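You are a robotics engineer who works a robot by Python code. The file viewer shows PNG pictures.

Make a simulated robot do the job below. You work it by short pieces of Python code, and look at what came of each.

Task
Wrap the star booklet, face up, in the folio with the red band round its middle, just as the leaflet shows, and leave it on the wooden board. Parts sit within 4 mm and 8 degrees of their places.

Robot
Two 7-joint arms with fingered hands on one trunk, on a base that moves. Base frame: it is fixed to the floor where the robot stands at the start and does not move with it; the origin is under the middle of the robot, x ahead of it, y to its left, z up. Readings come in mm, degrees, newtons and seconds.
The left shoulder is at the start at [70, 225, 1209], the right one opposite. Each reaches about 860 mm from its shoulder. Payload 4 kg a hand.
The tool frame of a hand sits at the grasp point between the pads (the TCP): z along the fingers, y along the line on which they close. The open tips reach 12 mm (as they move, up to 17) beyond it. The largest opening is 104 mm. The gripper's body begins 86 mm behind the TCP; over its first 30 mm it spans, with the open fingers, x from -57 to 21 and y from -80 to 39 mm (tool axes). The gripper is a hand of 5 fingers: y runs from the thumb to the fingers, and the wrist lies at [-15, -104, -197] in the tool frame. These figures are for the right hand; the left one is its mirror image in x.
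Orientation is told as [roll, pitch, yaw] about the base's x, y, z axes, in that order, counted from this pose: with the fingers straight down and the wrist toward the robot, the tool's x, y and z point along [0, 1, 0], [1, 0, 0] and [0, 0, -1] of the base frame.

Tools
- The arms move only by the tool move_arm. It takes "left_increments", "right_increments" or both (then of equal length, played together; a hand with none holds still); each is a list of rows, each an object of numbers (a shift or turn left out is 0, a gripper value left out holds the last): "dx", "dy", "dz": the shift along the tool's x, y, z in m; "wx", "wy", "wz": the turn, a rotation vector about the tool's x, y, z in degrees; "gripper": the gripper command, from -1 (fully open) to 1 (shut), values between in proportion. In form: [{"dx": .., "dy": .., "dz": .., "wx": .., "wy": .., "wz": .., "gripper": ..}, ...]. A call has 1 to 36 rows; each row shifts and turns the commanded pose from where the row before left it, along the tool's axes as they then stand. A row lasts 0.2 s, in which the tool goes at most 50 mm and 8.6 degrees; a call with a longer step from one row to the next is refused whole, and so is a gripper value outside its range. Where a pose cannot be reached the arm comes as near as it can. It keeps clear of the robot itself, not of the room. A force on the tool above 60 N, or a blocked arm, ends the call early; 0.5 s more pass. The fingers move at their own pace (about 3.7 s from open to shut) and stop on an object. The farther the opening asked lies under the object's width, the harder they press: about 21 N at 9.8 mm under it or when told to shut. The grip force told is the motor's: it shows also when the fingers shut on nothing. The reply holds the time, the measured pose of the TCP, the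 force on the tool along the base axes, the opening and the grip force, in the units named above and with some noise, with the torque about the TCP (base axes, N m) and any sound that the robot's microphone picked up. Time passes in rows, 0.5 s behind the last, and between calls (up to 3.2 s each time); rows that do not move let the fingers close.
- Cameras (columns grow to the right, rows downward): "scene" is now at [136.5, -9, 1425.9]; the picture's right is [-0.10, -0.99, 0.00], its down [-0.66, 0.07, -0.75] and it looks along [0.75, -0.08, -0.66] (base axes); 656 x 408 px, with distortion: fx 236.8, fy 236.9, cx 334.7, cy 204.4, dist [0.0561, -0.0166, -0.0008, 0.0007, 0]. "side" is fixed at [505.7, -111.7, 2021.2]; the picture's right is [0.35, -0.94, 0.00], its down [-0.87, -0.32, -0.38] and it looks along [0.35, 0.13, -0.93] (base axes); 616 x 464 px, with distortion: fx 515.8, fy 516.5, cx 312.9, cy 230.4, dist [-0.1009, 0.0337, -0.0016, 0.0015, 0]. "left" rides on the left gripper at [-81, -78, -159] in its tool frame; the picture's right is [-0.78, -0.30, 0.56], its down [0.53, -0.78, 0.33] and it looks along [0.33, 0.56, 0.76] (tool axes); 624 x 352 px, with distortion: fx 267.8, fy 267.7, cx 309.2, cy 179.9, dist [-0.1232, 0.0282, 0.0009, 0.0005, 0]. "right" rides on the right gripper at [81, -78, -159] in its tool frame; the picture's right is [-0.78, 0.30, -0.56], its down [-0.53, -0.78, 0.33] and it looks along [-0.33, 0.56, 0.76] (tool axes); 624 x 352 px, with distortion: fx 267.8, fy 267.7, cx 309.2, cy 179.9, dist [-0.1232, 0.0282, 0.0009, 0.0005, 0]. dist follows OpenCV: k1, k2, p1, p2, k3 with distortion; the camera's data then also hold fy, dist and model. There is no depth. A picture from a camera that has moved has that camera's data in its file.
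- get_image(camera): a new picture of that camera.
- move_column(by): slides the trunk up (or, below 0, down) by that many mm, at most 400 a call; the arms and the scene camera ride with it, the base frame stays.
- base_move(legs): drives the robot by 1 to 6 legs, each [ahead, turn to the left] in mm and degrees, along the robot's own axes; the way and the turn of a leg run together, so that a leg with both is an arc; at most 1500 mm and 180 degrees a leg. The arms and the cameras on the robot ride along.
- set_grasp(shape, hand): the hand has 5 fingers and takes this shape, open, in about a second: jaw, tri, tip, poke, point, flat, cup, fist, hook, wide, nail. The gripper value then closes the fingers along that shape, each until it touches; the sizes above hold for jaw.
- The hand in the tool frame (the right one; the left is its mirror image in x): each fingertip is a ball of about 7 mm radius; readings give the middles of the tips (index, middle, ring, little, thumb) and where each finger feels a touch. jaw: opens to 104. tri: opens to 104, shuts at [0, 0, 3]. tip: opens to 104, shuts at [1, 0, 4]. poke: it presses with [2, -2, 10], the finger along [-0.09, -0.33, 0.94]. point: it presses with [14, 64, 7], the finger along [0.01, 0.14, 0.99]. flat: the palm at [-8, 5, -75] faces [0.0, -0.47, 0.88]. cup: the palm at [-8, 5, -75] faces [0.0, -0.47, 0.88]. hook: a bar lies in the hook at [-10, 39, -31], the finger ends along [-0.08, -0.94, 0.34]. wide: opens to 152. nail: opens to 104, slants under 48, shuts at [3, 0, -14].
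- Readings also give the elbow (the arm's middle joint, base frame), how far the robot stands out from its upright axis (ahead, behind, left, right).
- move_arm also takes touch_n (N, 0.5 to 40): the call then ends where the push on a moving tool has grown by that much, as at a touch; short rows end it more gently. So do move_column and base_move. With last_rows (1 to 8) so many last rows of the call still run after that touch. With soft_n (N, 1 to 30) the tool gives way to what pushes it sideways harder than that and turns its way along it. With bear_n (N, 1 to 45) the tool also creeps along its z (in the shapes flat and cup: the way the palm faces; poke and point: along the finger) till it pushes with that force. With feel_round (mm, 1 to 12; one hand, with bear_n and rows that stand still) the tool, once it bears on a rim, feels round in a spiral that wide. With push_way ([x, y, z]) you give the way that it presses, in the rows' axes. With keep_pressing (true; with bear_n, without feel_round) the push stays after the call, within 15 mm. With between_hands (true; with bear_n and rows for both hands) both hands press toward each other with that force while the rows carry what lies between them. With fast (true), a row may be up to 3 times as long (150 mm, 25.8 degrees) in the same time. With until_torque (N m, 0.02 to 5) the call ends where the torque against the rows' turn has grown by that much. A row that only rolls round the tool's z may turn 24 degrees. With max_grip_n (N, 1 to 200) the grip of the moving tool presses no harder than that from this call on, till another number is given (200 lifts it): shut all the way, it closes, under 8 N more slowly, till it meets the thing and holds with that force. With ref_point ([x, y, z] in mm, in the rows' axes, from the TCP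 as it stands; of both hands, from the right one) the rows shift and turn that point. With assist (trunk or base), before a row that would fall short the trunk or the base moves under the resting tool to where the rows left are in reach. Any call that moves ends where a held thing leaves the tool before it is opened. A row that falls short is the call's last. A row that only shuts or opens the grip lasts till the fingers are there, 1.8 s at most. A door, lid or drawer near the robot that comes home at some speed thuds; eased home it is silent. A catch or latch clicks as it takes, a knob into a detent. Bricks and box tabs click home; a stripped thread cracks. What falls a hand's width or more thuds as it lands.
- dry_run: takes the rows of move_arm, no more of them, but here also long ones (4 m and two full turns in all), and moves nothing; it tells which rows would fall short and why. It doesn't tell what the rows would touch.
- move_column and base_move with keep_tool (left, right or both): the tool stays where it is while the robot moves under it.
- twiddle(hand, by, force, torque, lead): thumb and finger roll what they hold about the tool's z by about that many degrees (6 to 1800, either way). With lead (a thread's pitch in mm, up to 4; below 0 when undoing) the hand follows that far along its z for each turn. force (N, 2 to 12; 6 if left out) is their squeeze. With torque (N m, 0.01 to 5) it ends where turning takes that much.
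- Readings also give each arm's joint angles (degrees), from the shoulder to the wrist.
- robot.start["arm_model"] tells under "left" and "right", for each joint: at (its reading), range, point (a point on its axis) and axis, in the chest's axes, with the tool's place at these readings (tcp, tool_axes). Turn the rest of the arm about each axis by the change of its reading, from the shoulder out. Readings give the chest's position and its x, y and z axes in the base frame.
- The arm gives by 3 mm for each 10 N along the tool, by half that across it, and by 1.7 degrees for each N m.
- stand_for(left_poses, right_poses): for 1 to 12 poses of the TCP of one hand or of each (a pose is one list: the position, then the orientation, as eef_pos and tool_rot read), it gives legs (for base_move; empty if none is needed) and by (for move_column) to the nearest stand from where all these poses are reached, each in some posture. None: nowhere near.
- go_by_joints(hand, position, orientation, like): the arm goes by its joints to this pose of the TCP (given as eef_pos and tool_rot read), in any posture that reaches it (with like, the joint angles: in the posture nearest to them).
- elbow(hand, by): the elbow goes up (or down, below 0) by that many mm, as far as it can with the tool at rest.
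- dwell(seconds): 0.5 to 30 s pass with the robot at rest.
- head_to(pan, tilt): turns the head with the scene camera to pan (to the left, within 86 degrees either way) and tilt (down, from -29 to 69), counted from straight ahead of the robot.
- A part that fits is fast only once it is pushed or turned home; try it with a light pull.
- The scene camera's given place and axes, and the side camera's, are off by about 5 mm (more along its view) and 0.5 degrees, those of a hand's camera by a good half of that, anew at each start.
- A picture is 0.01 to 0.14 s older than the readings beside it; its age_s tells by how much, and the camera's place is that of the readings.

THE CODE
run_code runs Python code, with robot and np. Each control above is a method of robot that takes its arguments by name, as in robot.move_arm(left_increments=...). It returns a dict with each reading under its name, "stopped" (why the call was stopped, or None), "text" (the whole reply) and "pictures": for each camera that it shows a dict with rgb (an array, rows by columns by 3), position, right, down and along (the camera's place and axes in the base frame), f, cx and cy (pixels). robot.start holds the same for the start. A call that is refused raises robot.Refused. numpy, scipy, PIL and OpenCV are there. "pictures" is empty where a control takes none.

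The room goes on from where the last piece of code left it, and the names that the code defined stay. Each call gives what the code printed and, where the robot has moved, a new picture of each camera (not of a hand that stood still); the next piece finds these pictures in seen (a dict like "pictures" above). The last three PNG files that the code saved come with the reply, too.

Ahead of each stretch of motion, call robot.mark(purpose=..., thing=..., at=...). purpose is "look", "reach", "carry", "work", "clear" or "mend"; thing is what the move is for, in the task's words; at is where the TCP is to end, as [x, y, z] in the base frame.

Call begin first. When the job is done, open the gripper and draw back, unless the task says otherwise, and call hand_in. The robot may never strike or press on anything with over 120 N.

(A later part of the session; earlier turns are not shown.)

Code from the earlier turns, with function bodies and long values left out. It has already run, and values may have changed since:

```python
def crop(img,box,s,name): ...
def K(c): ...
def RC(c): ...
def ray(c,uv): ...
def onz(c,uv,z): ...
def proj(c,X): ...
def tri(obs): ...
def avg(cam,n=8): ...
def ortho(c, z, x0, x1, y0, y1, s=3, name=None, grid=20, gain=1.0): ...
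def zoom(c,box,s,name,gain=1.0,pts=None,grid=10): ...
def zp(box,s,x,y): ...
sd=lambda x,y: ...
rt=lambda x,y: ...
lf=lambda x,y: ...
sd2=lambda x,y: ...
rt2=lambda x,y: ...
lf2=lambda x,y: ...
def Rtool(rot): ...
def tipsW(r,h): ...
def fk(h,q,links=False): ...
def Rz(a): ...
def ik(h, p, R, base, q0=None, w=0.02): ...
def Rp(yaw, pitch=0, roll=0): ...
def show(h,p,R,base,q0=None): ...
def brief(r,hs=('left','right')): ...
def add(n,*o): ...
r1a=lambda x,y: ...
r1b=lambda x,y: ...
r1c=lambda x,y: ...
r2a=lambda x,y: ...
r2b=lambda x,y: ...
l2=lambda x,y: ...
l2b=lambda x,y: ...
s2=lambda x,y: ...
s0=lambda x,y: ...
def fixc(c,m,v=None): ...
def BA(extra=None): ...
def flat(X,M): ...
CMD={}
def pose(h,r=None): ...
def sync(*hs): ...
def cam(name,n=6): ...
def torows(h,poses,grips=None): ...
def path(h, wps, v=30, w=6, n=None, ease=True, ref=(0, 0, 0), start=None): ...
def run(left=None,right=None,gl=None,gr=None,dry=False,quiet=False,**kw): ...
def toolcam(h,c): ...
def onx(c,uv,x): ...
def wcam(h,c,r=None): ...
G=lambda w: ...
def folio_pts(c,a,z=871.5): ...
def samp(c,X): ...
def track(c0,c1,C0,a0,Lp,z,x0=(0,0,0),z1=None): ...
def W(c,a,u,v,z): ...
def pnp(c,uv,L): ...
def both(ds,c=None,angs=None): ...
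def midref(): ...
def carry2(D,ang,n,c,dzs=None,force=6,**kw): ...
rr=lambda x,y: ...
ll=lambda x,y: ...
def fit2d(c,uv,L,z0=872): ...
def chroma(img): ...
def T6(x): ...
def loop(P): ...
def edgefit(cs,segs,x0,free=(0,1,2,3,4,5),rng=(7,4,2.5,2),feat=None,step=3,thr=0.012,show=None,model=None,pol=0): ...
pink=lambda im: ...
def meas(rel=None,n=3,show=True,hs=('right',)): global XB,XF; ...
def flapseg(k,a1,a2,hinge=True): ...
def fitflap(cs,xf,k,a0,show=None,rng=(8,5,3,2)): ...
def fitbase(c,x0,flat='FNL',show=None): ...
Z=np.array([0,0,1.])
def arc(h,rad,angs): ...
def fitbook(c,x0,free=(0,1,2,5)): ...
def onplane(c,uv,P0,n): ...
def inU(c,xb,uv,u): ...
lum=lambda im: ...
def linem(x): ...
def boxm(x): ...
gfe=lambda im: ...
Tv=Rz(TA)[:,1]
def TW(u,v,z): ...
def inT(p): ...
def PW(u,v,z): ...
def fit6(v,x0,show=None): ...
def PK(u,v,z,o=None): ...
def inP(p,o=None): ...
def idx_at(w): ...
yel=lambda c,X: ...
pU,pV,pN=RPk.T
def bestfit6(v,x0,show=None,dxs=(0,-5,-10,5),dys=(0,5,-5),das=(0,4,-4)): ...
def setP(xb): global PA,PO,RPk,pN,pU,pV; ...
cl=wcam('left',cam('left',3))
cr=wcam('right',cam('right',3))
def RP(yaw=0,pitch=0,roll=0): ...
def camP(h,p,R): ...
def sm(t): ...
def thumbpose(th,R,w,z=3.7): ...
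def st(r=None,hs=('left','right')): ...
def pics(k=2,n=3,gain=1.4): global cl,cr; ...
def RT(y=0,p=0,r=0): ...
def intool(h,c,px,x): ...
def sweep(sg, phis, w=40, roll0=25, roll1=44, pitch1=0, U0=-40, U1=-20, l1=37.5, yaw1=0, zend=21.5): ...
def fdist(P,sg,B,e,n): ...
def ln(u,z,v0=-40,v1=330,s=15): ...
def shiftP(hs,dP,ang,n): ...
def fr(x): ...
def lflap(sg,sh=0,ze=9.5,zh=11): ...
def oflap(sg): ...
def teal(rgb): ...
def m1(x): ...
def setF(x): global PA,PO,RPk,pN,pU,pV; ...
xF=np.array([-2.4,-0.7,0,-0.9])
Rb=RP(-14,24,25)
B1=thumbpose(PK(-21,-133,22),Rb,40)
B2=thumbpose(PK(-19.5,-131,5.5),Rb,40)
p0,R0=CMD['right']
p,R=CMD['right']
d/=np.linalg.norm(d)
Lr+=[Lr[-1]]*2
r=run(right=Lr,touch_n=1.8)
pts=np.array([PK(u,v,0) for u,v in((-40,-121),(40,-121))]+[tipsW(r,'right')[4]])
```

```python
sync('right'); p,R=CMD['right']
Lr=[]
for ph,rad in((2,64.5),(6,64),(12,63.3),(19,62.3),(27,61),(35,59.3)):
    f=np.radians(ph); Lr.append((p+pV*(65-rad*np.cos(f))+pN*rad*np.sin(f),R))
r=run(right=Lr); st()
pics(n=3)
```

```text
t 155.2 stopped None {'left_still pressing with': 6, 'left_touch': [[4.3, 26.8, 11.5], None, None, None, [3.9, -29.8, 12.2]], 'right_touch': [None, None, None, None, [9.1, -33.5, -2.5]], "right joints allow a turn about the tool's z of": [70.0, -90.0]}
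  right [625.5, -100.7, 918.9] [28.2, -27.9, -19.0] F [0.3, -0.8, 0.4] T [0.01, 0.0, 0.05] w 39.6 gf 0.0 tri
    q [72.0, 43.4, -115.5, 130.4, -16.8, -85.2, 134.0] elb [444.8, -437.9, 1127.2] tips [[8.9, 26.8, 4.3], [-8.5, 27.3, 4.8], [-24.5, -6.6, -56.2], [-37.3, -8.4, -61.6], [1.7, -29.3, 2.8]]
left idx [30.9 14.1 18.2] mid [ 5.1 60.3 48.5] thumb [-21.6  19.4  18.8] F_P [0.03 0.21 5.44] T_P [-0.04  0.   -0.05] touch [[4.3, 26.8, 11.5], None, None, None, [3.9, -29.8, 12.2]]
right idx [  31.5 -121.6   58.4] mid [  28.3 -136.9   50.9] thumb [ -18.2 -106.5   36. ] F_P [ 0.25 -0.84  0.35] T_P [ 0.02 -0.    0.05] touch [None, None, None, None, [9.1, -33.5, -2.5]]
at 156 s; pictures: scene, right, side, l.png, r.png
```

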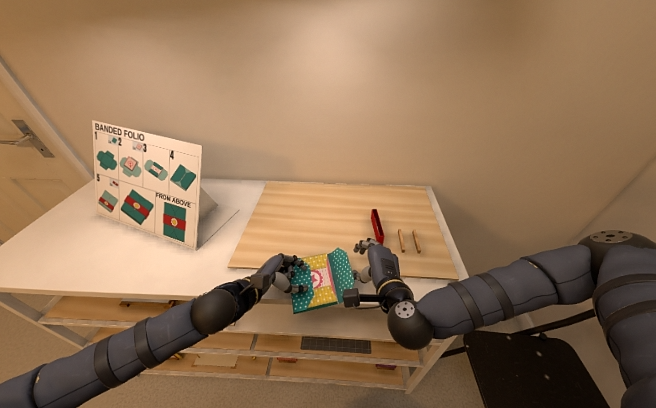

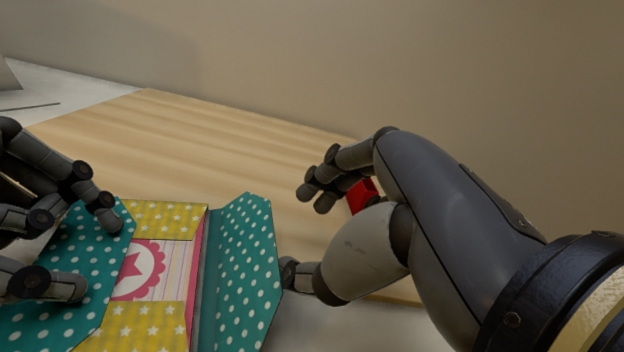

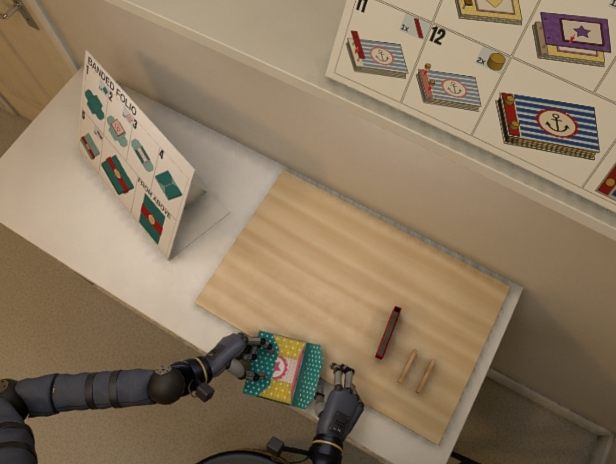

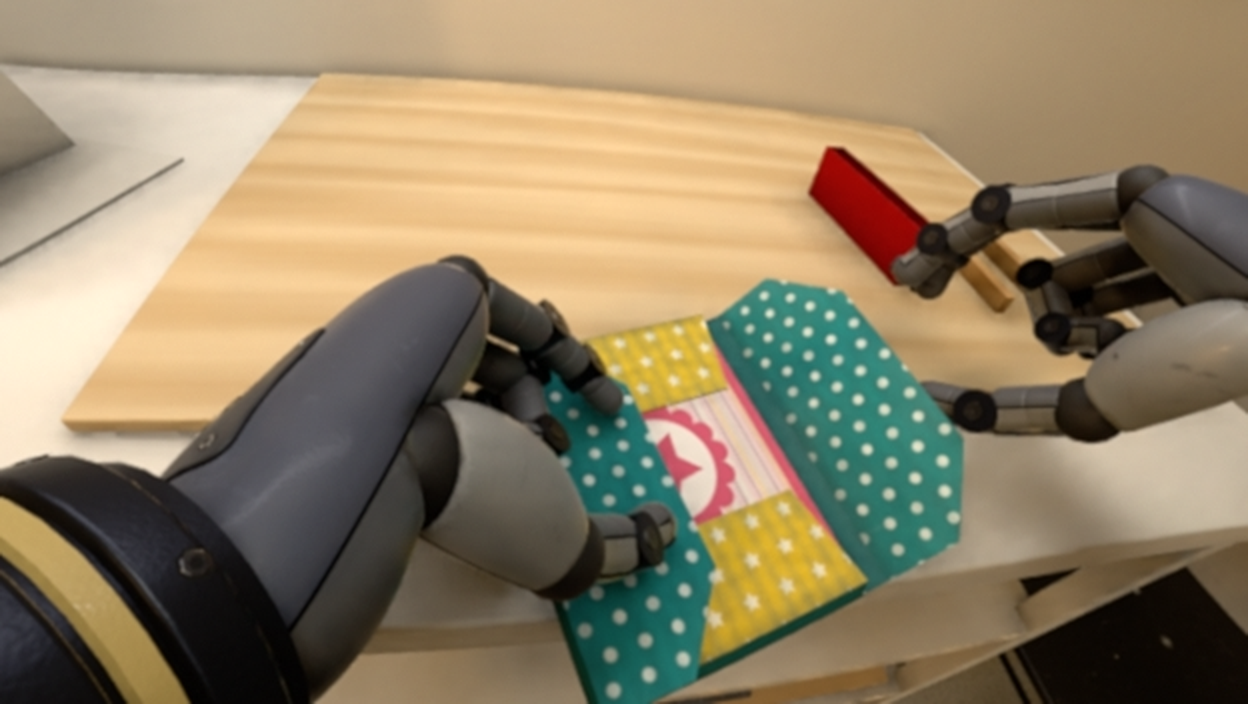

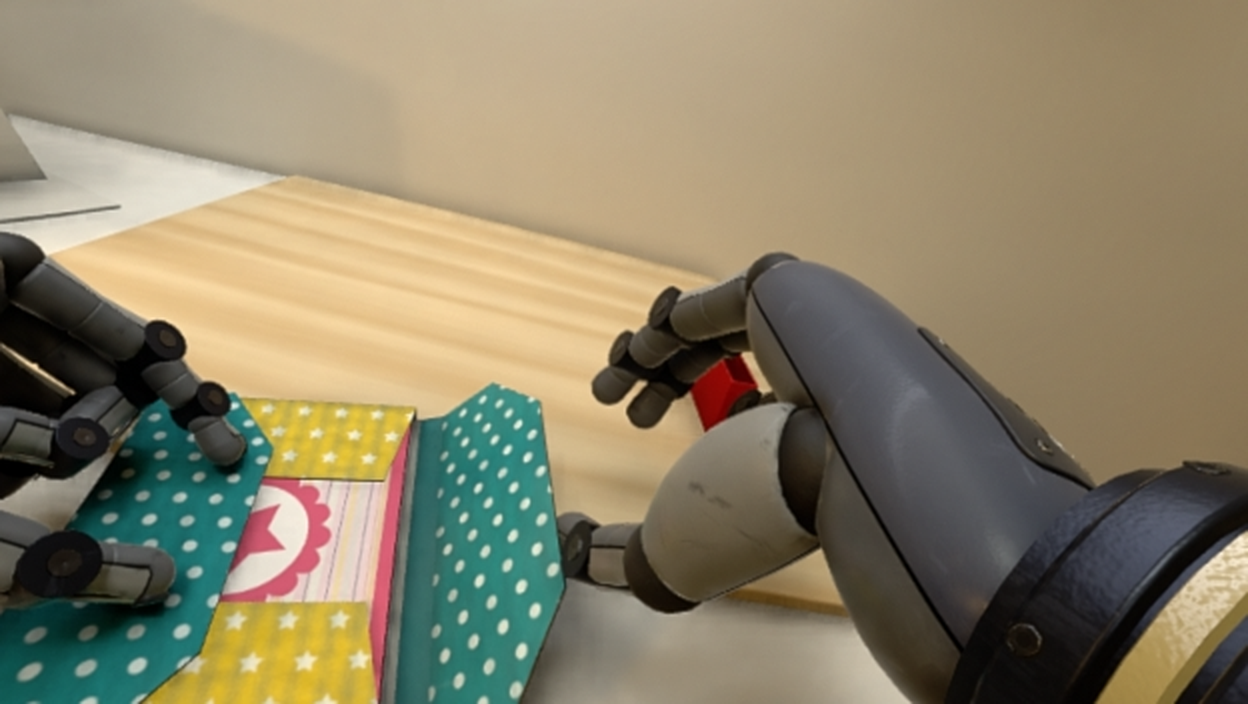

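```python
sync('right')
def sweepR(phis,zend=21.0):
    out=[]
    for ph in phis:
        a1=np.interp(ph,[0,90,180],[0,50,90]); f=np.radians(ph); a=np.radians(a1)
        l=np.interp(ph,[48,54,62,76,104,180],[52,47,43,39,35,34]); off=np.interp(ph,[48,90,180],[7.5,9,zend-10.5])
        c=np.array([55.7+10.5*np.cos(a),10.5*np.sin(a)])+l*np.array([np.cos(f),np.sin(f)])+off*np.array([np.sin(f),-np.cos(f)])
        R=RP(np.interp(ph,[48,62,100,175],[-12,-5,-5,-22]),np.interp(ph,[48,180],[24,30]),np.interp(ph,[48,62,180],[30,40,38]))
        out.append(thumbpose(PK(np.interp(ph,[48,120],[-19,-33]),-c[0],c[1]),R,40))
    return out
ph2=[48,54,62,76,90,104,118,132,145,157,168,176,180]
Sw=sweepR(ph2)
for ph,(p,R) in zip(ph2,Sw): print(ph,inP(p+R@[0,-28.5,3.7]),inP(camP('right',p,R)))
rd=run(right=Sw,dry=True)
if 'every row is in reach' in rd['text']:
    r=run(right=Sw[:8]); st(); pics()
```

```text
48 [ -19.  -105.5   38.3] [-126.7  -76.5  190.1]
54 [-20.2 -98.7  38.7] [-131.6  -86.2  190.1]
62 [-21.7 -91.6  40.1] [-135.8 -101.5  189.7]
76 [-24.4 -81.2  42.8] [-139.8  -89.5  191.5]
90 [-27.2 -71.4  45. ] [-143.8  -78.2  192.8]
104 [-29.9 -62.   44.9] [-147.9  -65.4  191.7]
118 [-32.6 -52.6  44.5] [-151.7  -47.7  190.4]
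132 [-33.  -43.6  42. ] [-152.7  -30.5  186.9]
145 [-33. -36.  38.] [-152.7  -15.1  182. ]
157 [-33.  -29.9  33. ] [-152.2   -1.9  176.2]
168 [-33.  -25.4  27.6] [-151.5    9.2  169.9]
176 [-33.  -22.8  23.3] [-150.9   16.1  165. ]
180 [-33.  -21.7  21. ] [-151.1   17.7  162.4]
every row is in reach
right fingertips at the last pose, as now bent (base frame): [[621.0, -31.0, 916.0], [619.0, -45.0, 905.0], [551.0, -61.0, 916.0], [543.0, -72.0, 911.0], [581.0, -7.0, 886.0]]
t 157.6 stopped None {'left_still pressing with': 6, 'left_touch': [[3.9, 28.2, 11.2], None, None, None, [4.5, -29.0, 11.5]], 'right_touch': [None, None, None, None, [3.9, -31.7, 13.1]], "right joints allow a turn about the tool's z of": [80.0, -160.0]}
  right [600.4, -42.7, 920.7] [44.3, -27.6, -25.0] F [0.0, -0.6, -0.3] T [0.01, -0.01, -0.01] w 37.8 gf 0.2 tri
    q [62.8, 36.6, -113.4, 128.6, -29.8, -89.0, 143.7] elb [449.8, -408.1, 1075.5] tips [[8.9, 26.8, 4.3], [-8.5, 27.3, 4.8], [-24.5, -6.6, -56.2], [-37.3, -8.4, -61.6], [-0.4, -27.9, 4.6]]
left idx [31.  13.9 17.9] mid [ 5.1 60.1 48.2] thumb [-21.1  18.   20.2] F_P [-0.97  1.41  6.18] T_P [-0.06  0.01  0.01] touch [[3.9, 28.2, 11.2], None, None, None, [4.5, -29.0, 11.5]]
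right idx [ 12.  -63.8  66.3] mid [  9.8 -77.1  55.2] thumb [-33.3 -45.   40.3] F_P [-0.1  -0.59 -0.31] T_P [ 0.01 -0.01 -0.01] touch [None, None, None, None, [3.9, -31.7, 13.1]]
at 158 s; pictures: scene, right, side, l.png, r.png
```

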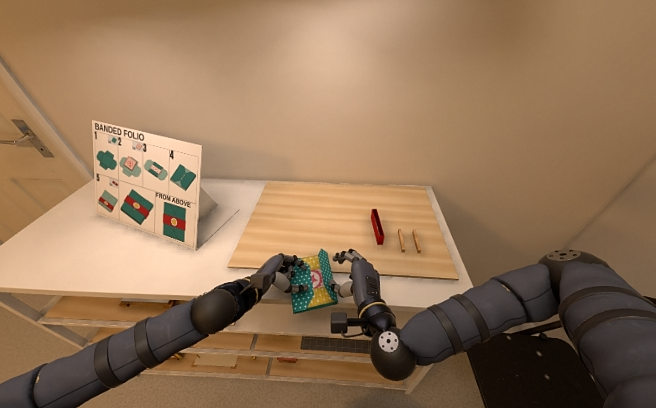

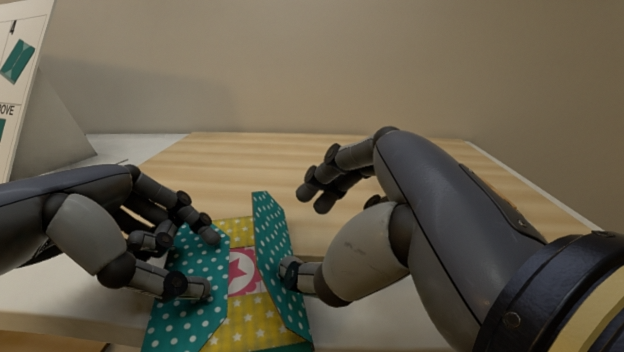

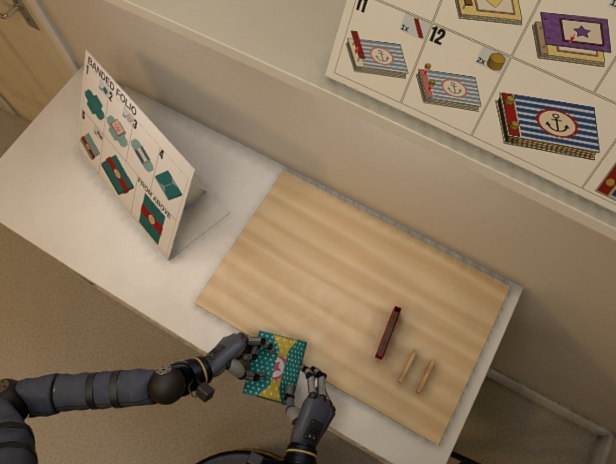

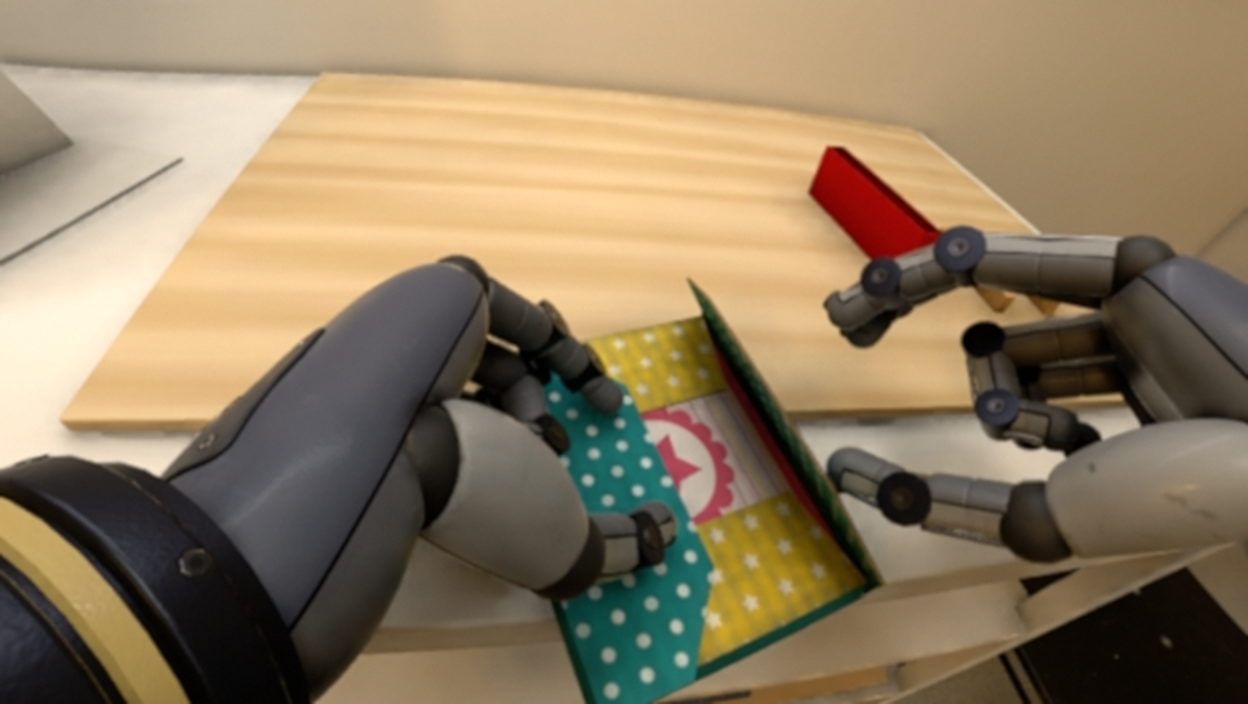

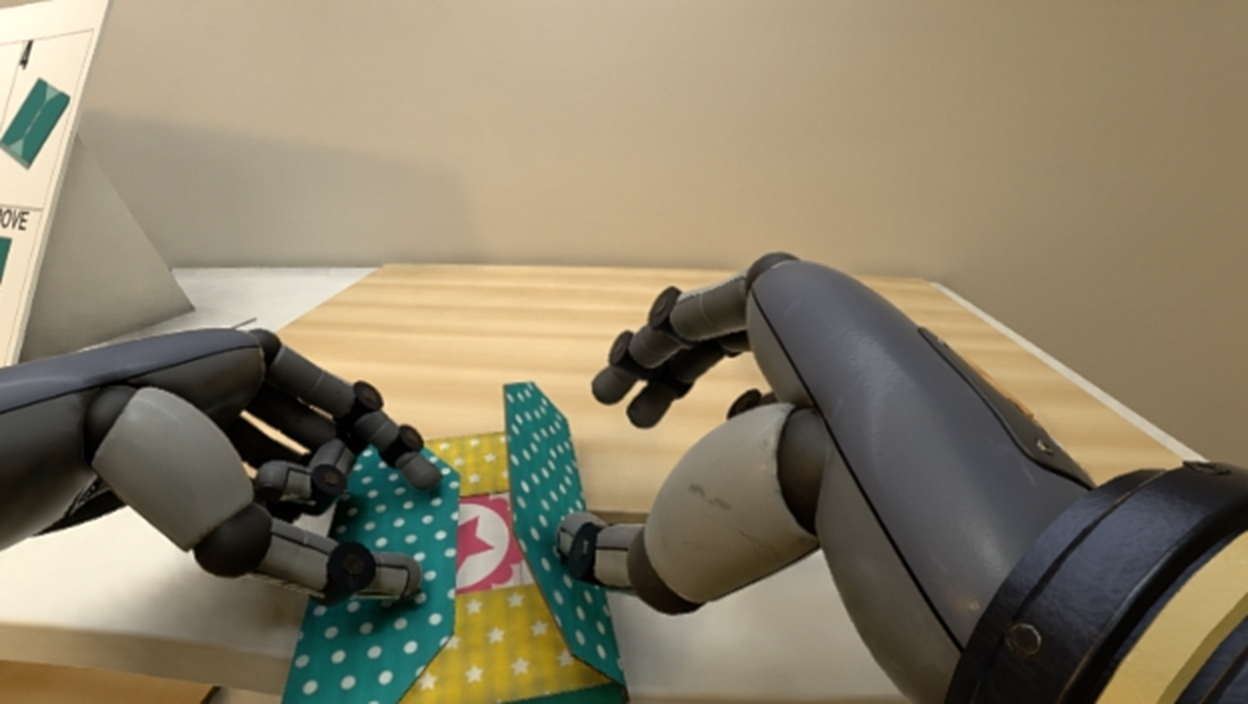

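```python
sync('right'); Sw=sweepR(ph2,20.3)
r=run(right=Sw[8:]+[Sw[-1]]*2); st(); pics(n=6)
zoom(cl,(230,130,470,352),5,'l.png',1.6); zoom(cr,(120,160,370,352),5,'r.png',1.6);
```

```text
t 159.8 stopped None {'left_mean force': [-0.72, 0.02, 6.54], 'left_still pressing with': 6, 'left_touch': [[3.4, 27.7, 11.5], None, None, None, [3.0, -29.2, 12.6]], 'right_mean force': [-0.07, 0.0, 0.97], 'right_touch': [None, None, None, None, [-5.4, -29.9, 11.2]], "right joints allow a turn about the tool's z of": [90.0, -170.0]}
  right [600.1, -23.5, 900.7] [45.7, -28.8, -36.7] F [-0.1, -0.4, 1.0] T [0.02, -0.02, -0.02] w 41.2 gf 0.2 tri
    q [51.9, 26.4, -106.5, 121.0, -33.4, -102.3, 140.4] elb [441.1, -352.9, 1017.4] tips [[8.9, 26.8, 4.3], [-8.5, 27.3, 4.8], [-24.5, -6.6, -56.2], [-37.3, -8.4, -61.6], [-0.4, -28.7, 2.9]]
left idx [30.4 14.8 17.6] mid [ 4.5 60.9 47.8] thumb [-21.6  18.9  19.8] F_P [ 0.   -0.09  6.58] T_P [-0.05  0.02 -0.02] touch [[3.4, 27.7, 11.5], None, None, None, [3.0, -29.2, 12.6]]
right idx [ 10.1 -48.7  47.5] mid [  5.7 -61.5  36.6] thumb [-31.8 -22.1  20.9] F_P [ 0.04 -0.02  0.97] T_P [ 0.02 -0.02 -0.02] touch [None, None, None, None, [-5.4, -29.9, 11.2]]
at 160 s; pictures: scene, right, side, l.png, r.png
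```

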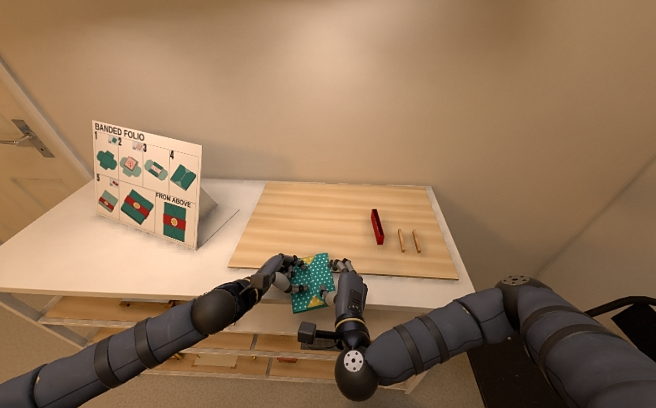

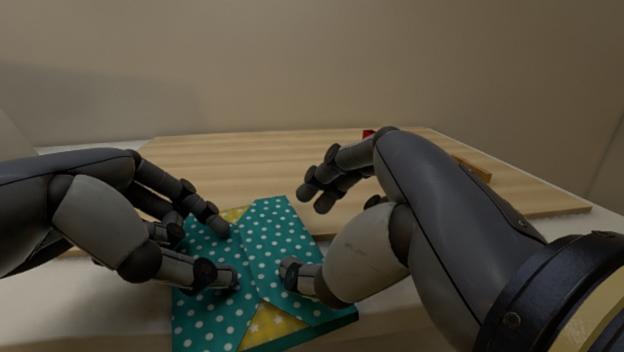

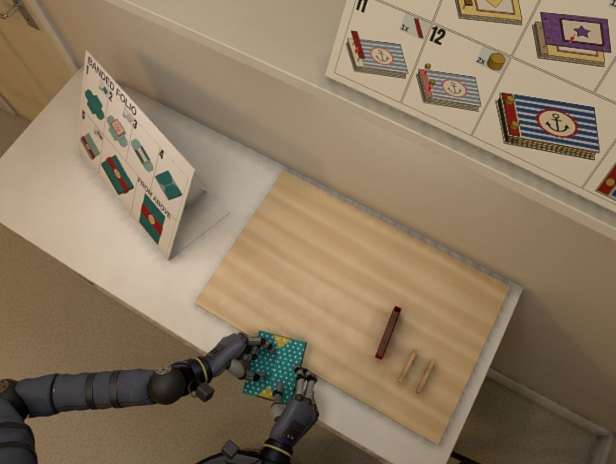

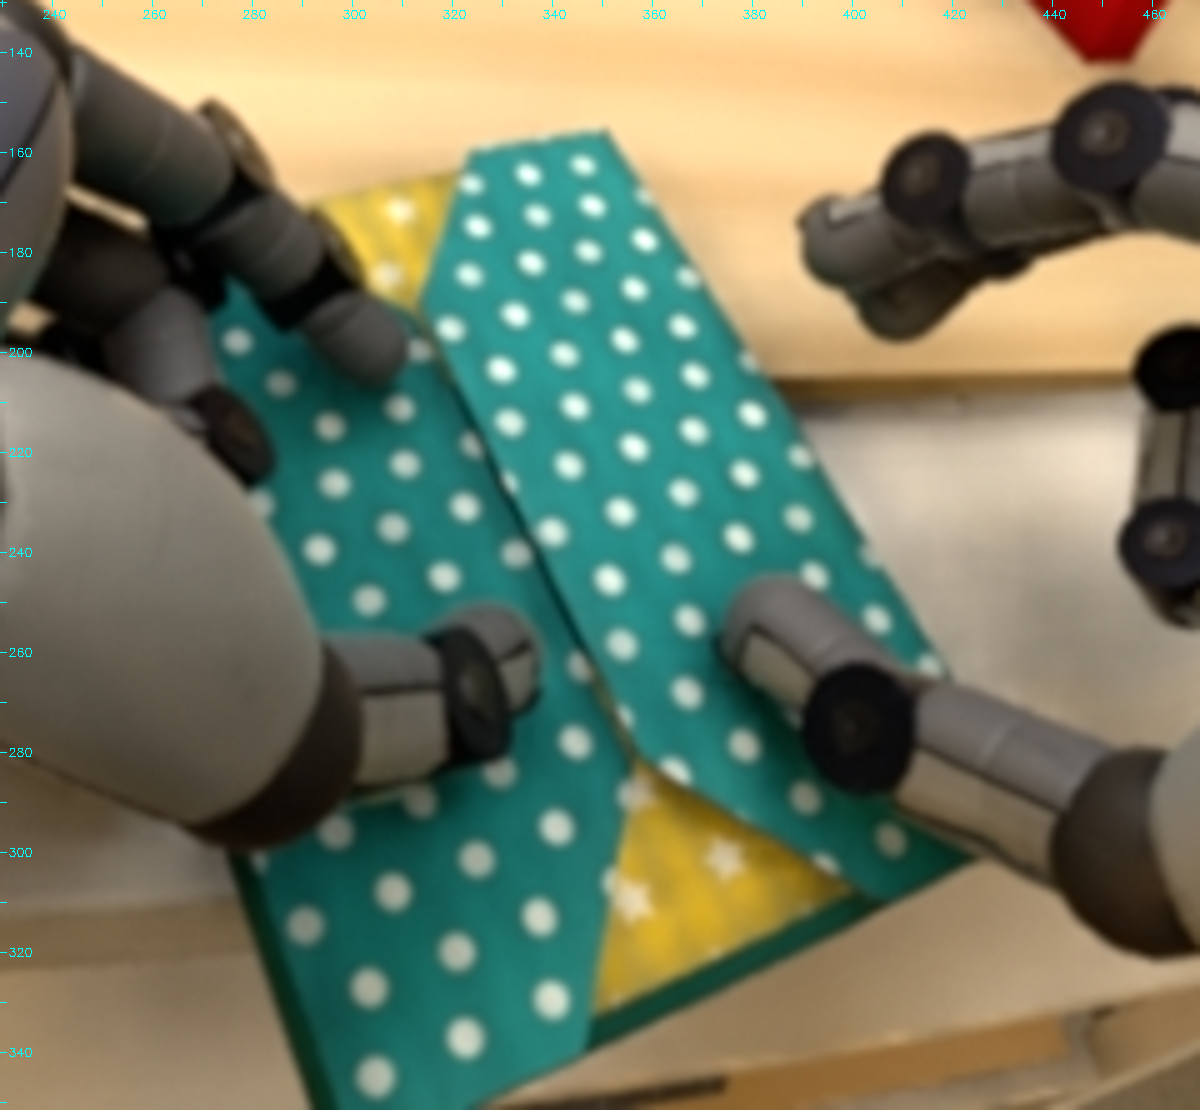

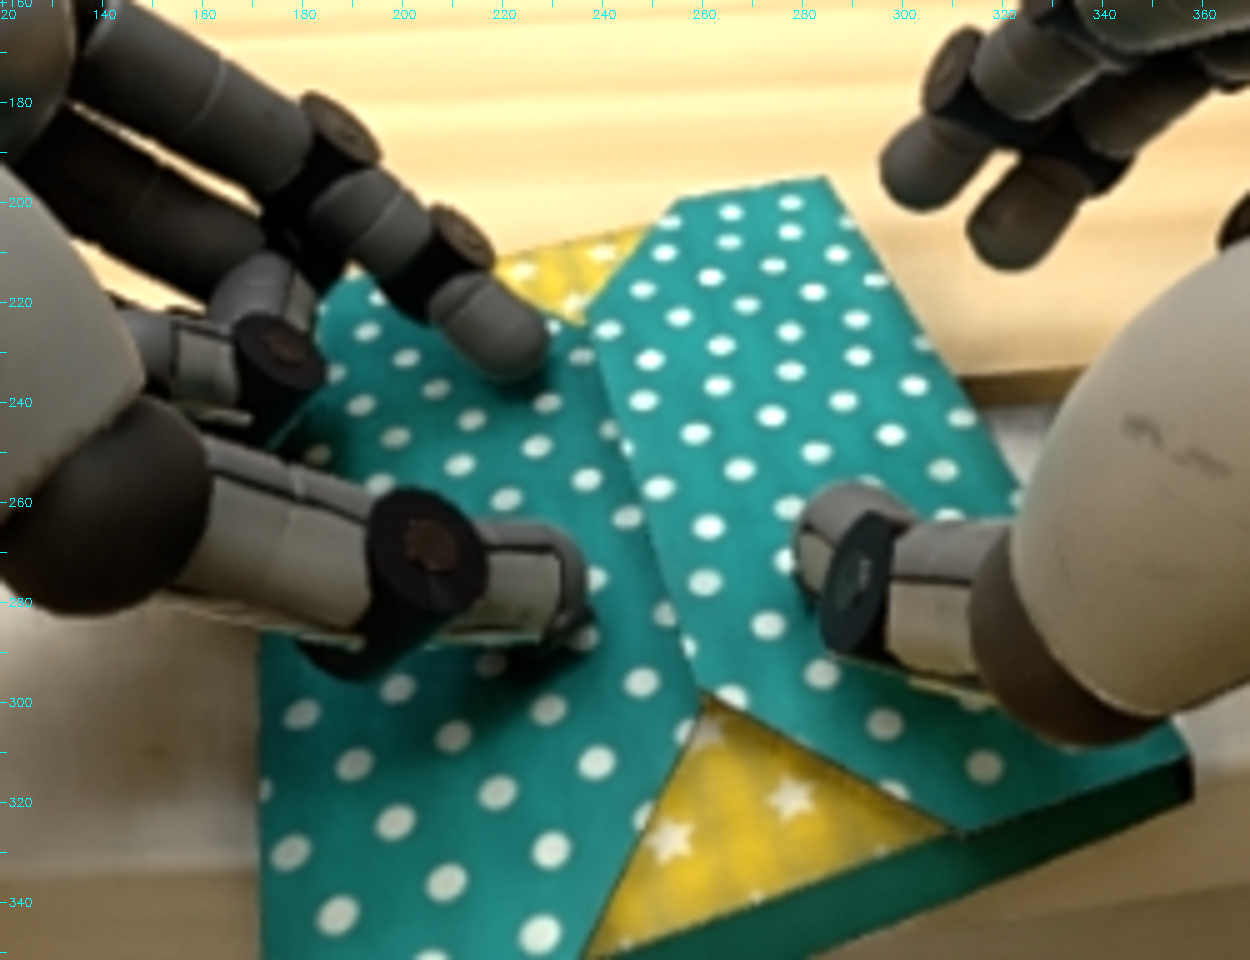

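```python
sync(); p,R=CMD['right']
Lr=[(p-pN*d,R) for d in(1.2,2.4,2.8,2.8)]
r=run(right=Lr,bear_n=5,keep_pressing=True,push_way=(R.T@-pN).tolist(),quiet=True); st()
sync('left'); p0,R0=CMD['left']; NL=np.array([4,-29.3,11.6]); c0=p0+R0@NL; print(inP(c0),inP(p0+R0@[4,27.5,11.4]))
Ll=path('left',[(c0+pN*.5,RP(-7,5,-44)),(c0+pN*.5,RP(-48,6,-40)),(c0+pN*.3,RP(-54,1,-38))],w=5,ref=NL); Ll+=[Ll[-1]]*2
print(len(Ll),[inP(p+R@[4,27.5,11.4]).tolist() for p,R in Ll])
rd=run(left=Ll,dry=True)
if 'every row is in reach' in rd['text']:
    robot.mark(purpose='work',thing='long flaps of the folio',at=Ll[-1][0].round().tolist())
    r=run(left=Ll); st(); pics(n=5)
```

```text
left idx [30.3 14.7 17.6] mid [ 4.5 60.8 47.8] thumb [-21.7  18.8  19.9] F_P [0.36 0.48 5.41] T_P [-0.02 -0.03 -0.02] touch [[4.4, 28.0, 11.3], None, None, None, [3.4, -29.8, 11.7]]
right idx [  8.6 -48.9  44.8] mid [  4.1 -61.7  33.9] thumb [-31.1 -22.3  19.5] F_P [-0.92 -0.16  3.72] T_P [ 0.02  0.09 -0.01] touch [None, None, None, None, [-3.9, -28.4, 10.6]]
[-24.9  17.4   9. ] [31.7 12.7  8.9]
16 [[31.7, 12.9, 9.9], [31.7, 13.8, 12.6], [31.3, 10.4, 13.5], [30.5, 5.6, 13.7], [29.3, 0.9, 13.9], [27.7, -3.6, 14.0], [25.7, -8.1, 14.2], [23.3, -12.3, 14.2], [20.6, -16.3, 14.3], [17.5, -20.1, 14.3], [14.4, -23.5, 13.4], [11.5, -26.2, 11.7], [9.7, -27.7, 10.6], [9.1, -28.1, 10.3], [9.1, -28.1, 10.3], [9.1, -28.1, 10.3]]
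every row is in reach
left fingertips at the last pose, as now bent (base frame): [[623.0, -7.0, 885.0], [628.0, 43.0, 920.0], [639.0, 57.0, 917.0], [648.0, 66.0, 916.0], [587.0, 32.0, 882.0]]
t 164.6 stopped None {'left_mean force': [-1.19, -2.29, 6.98], 'left_touch': [None, None, None, None, [5.6, -31.0, 12.2]], 'right_mean force': [1.07, 0.45, 5.28], 'right_still pressing with': 5, 'right_touch': [None, None, None, None, [-6.2, -30.6, 11.2]], "left joints allow a turn about the tool's z of": [360.0, -200.0]}
  left [607.7, 13.4, 889.4] [-34.1, -5.2, -47.0] F [-1.2, -1.8, 6.6] T [0.08, 0.14, 0.07] w 39.6 gf 0.0 tip
    q [104.0, 24.6, -145.5, 98.1, 46.2, 18.8, 85.2] elb [503.9, 352.3, 1266.2] tips [[-0.4, 27.3, 4.2], [9.2, -3.9, -46.4], [24.9, -7.1, -55.6], [35.8, -7.2, -60.5], [0.4, -29.2, 2.9]]
left idx [ 10.6 -27.6  19.9] mid [22.8 20.7 53.7] thumb [-22.2  18.4  20.3] F_P [-0.67 -2.35  7.03] T_P [0.1  0.13 0.06] touch [None, None, None, None, [5.6, -31.0, 12.2]]
right idx [  8.3 -49.4  47.7] mid [  3.9 -62.1  36.8] thumb [-33.9 -22.3  21.1] F_P [1.68 0.18 5.14] T_P [ 0.09  0.04 -0.03] touch [None, None, None, None, [-6.2, -30.6, 11.2]]
at 165 s; pictures: scene, left, side, l.png, r.png
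```

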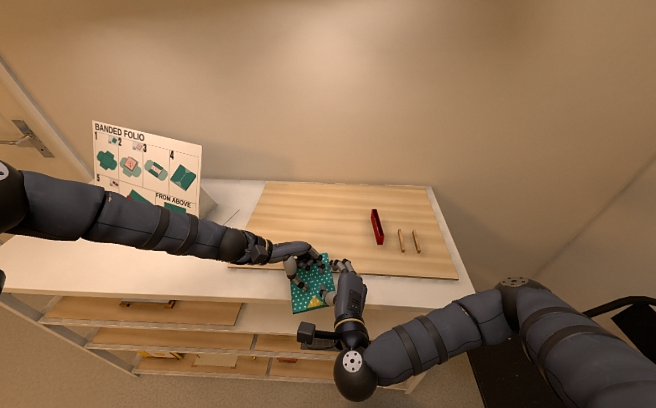

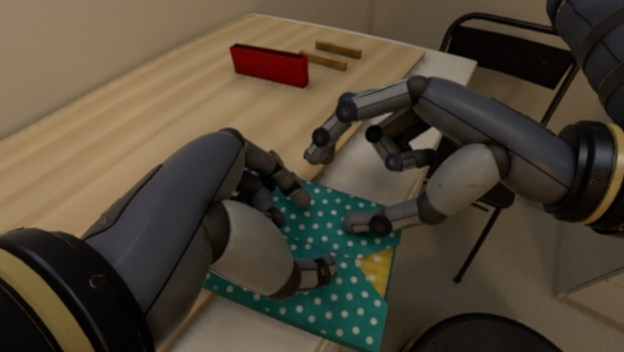

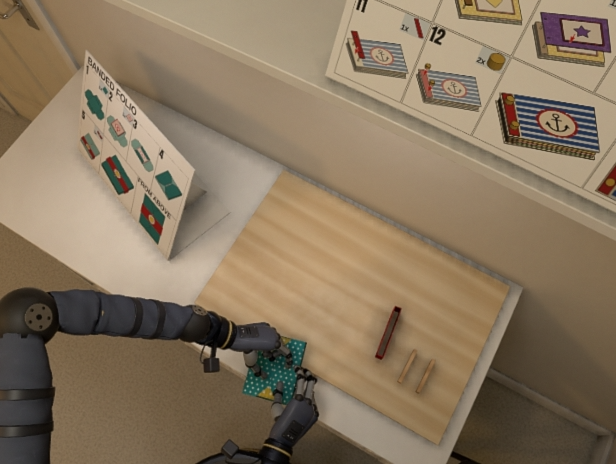

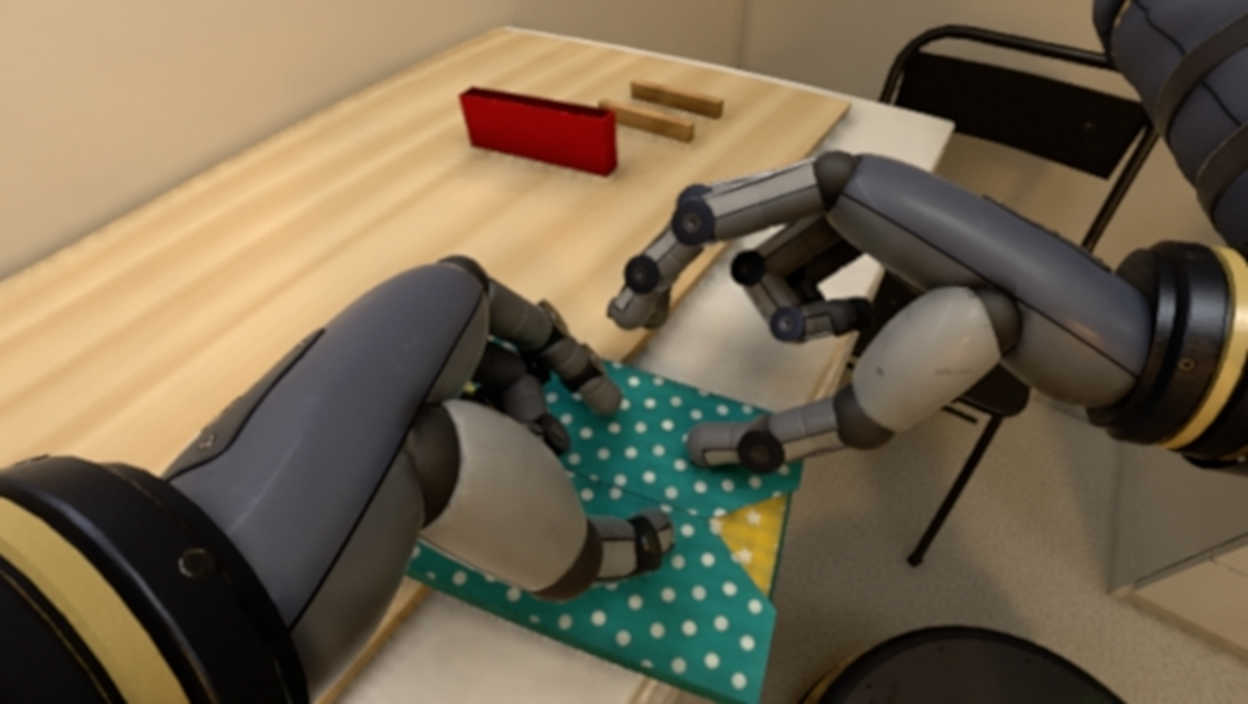

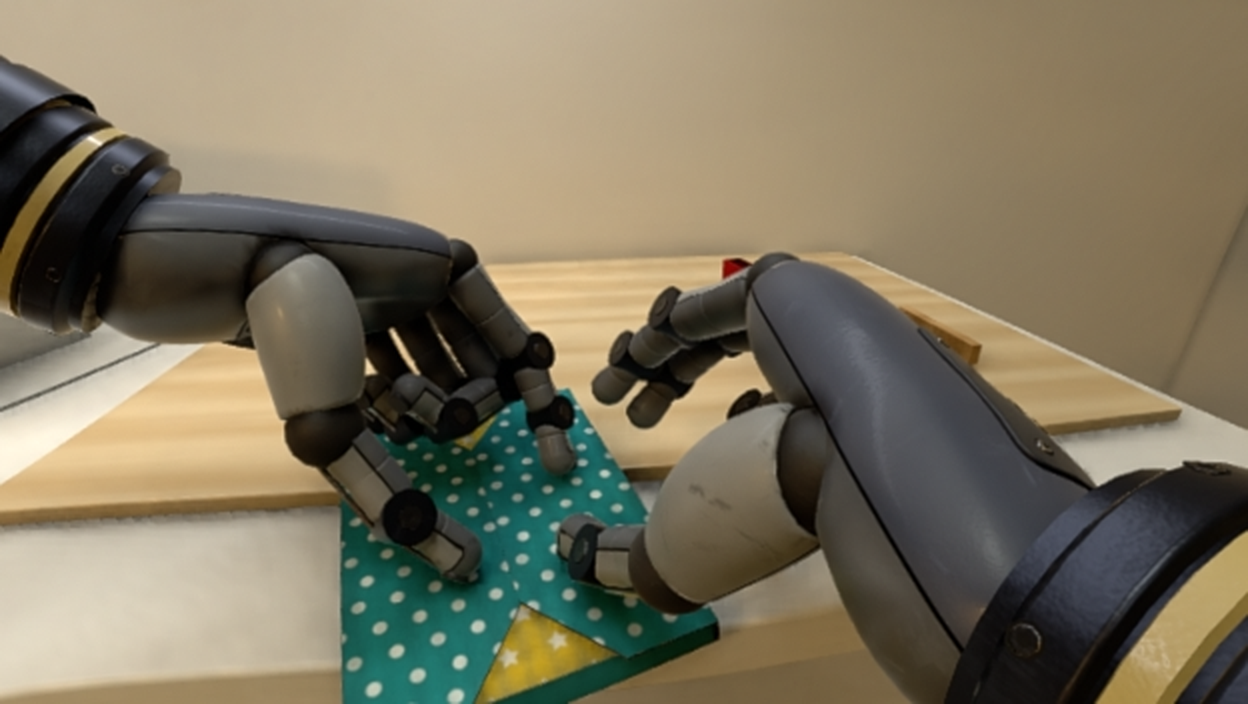

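```python
sync(); p0,R0=CMD['left']; NL=np.array([4.5,-30,11.6]); c0=p0+R0@NL; print(inP(c0),inP(p0+R0@[4.5,28,11.4]))
pr,Rr=CMD['right']
Lr=path('right',[(pr+pN*14-pV*6,None),(PK(15,-105,65),RP(12,14,28)),(PK(85,-95,65),RP(50,4,25))],v=30,w=7.5); n=len(Lr)
Ll=[CMD['left']]*3+path('left',[(c0+pN*.4,RP(-54,0,-8))],n=n-3,ref=NL)
print(n,[round(np.linalg.norm(camP('left',*a)-camP('right',*b))) for a,b in zip(Ll,Lr)])
Rn=RP(90,0,25)
Lr2=path('right',[(PK(112,-35,50),RP(78,0,25)),(PK(92,0,25),Rn),(PK(86,0,14),Rn)],v=25,w=7,start=Lr[-1])
rd=run(left=Ll,right=Lr+Lr2,dry=True)
```

```text
[-24.4  17.7  10.9] [ 10.6 -28.5  11.2]
16 [146, 148, 156, 167, 174, 179, 182, 183, 184, 187, 191, 198, 206, 214, 219, 221]
every row is in reach
left fingertips at the last pose, as now bent (base frame): [[621.0, -11.0, 885.0], [606.0, 24.0, 932.0], [616.0, 38.0, 938.0], [624.0, 46.0, 944.0], [584.0, 30.0, 880.0]]
right fingertips at the last pose, as now bent (base frame): [[685.0, 53.0, 885.0], [702.0, 55.0, 879.0], [740.0, 27.0, 931.0], [754.0, 26.0, 933.0], [700.0, -1.0, 884.0]]
at 165 s; pictures: scene, side
```

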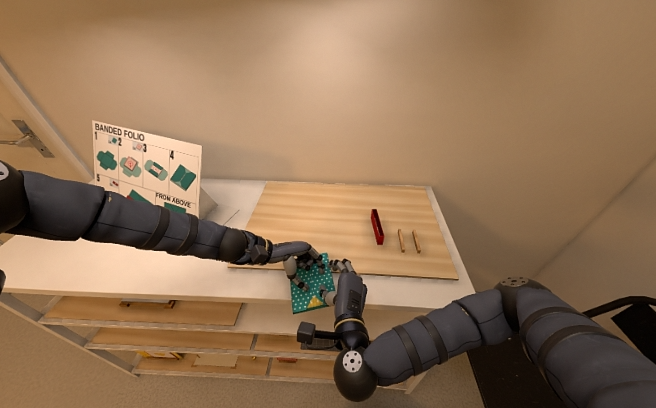

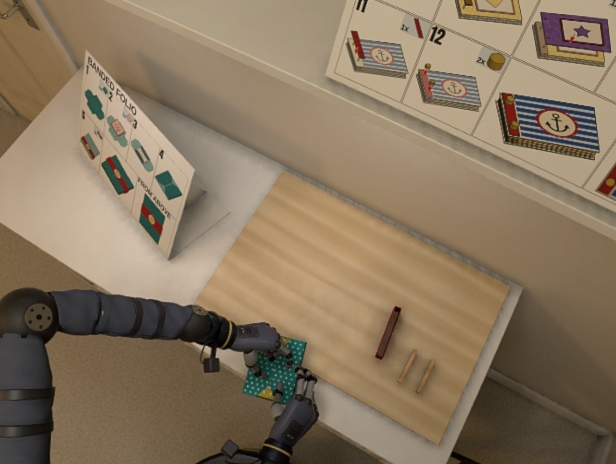

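```python
robot.mark(purpose='reach',thing='far end of the folio',at=Lr2[-1][0].round().tolist())
r=run(left=Ll,right=Lr,gr=[None]*4+[G(100)]*(n-4)); st()
r=robot.set_grasp(shape='tip',hand='right'); brief(r,['right']); st()
pics(n=5)
```

```text
t 168.4 stopped None {'left_touch': [[-2.0, 28.2, 12.2], None, None, None, [8.0, -30.1, 11.9]], "left joints allow a turn about the tool's z of": [240.0, -140.0], "right joints allow a turn about the tool's z of": [10.0, -80.0]}
  left [603.4, 9.6, 887.8] [-3.5, -4.9, -48.2] F [-1.5, -0.2, 7.4] T [0.09, 0.1, 0.04] w 36.8 gf 0.1 tip
    q [100.2, 28.6, -128.7, 114.9, 32.9, -27.8, 78.1] elb [497.6, 370.9, 1250.7] tips [[0.6, 25.6, 4.4], [9.2, -3.9, -46.4], [24.9, -7.1, -55.6], [35.8, -7.2, -60.5], [0.9, -26.9, 2.4]]
  right [701.2, -64.5, 940.0] [19.5, -6.0, 55.2] F [-0.3, -0.2, 0.1] T [-0.02, 0.02, -0.02] w 97.1 gf 0.1 tri
    q [110.8, 24.1, -145.7, 84.4, 13.5, 28.1, 108.8] elb [500.5, -346.9, 1305.8] tips [[8.5, 56.5, 2.9], [-8.2, 57.1, 4.6], [-24.5, -6.6, -56.2], [-37.3, -8.4, -61.6], [0.4, -56.8, 2.1]]
left idx [  6.6 -28.1  17.3] mid [ 1.8  4.7 66.5] thumb [-23.6  14.9  19.3] F_P [-0.7  -0.25  7.52] T_P [0.1  0.09 0.03] touch [[-2.0, 28.2, 12.2], None, None, None, [8.0, -30.1, 11.9]]
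right idx [116.5 -44.8  65.6] mid [128.  -53.5  57. ] thumb [  47.4 -134.5   56.7] F_P [-0.31 -0.17  0.13] T_P [-0.02  0.02 -0.02] touch None
t 169.3 stopped None {'left_touch': [[-2.4, 28.5, 11.5], None, None, None, [6.0, -29.7, 10.8]]}
  right [701.4, -64.3, 940.3] [19.7, -6.1, 55.1] F [-0.3, 0.0, 0.4] T [-0.02, -0.03, -0.01] w 97.4 gf 0.0 tip
    q [110.8, 24.2, -145.6, 84.5, 13.6, 28.0, 108.8] elb [501.0, -350.8, 1305.7] tips [[0.8, 58.0, 3.4], [-9.4, -4.4, -43.3], [-24.5, -6.6, -56.2], [-37.3, -8.4, -61.6], [-0.1, -58.5, 2.1]]
left idx [  7.1 -27.8  17.1] mid [ 2.2  5.2 66.1] thumb [-23.8  16.3  18.4] F_P [0.53 0.63 6.8 ] T_P [ 0.13  0.06 -0.  ] touch [[-2.4, 28.5, 11.5], None, None, None, [6.0, -29.7, 10.8]]
right idx [123.  -47.9  62.3] mid [ 102.2 -115.5   96.6] thumb [  46.8 -135.8   56.6] F_P [-0.25  0.02  0.43] T_P [-0.02 -0.03 -0.01] touch None
at 169 s; pictures: scene, right, left, side, l.png, r.png
```

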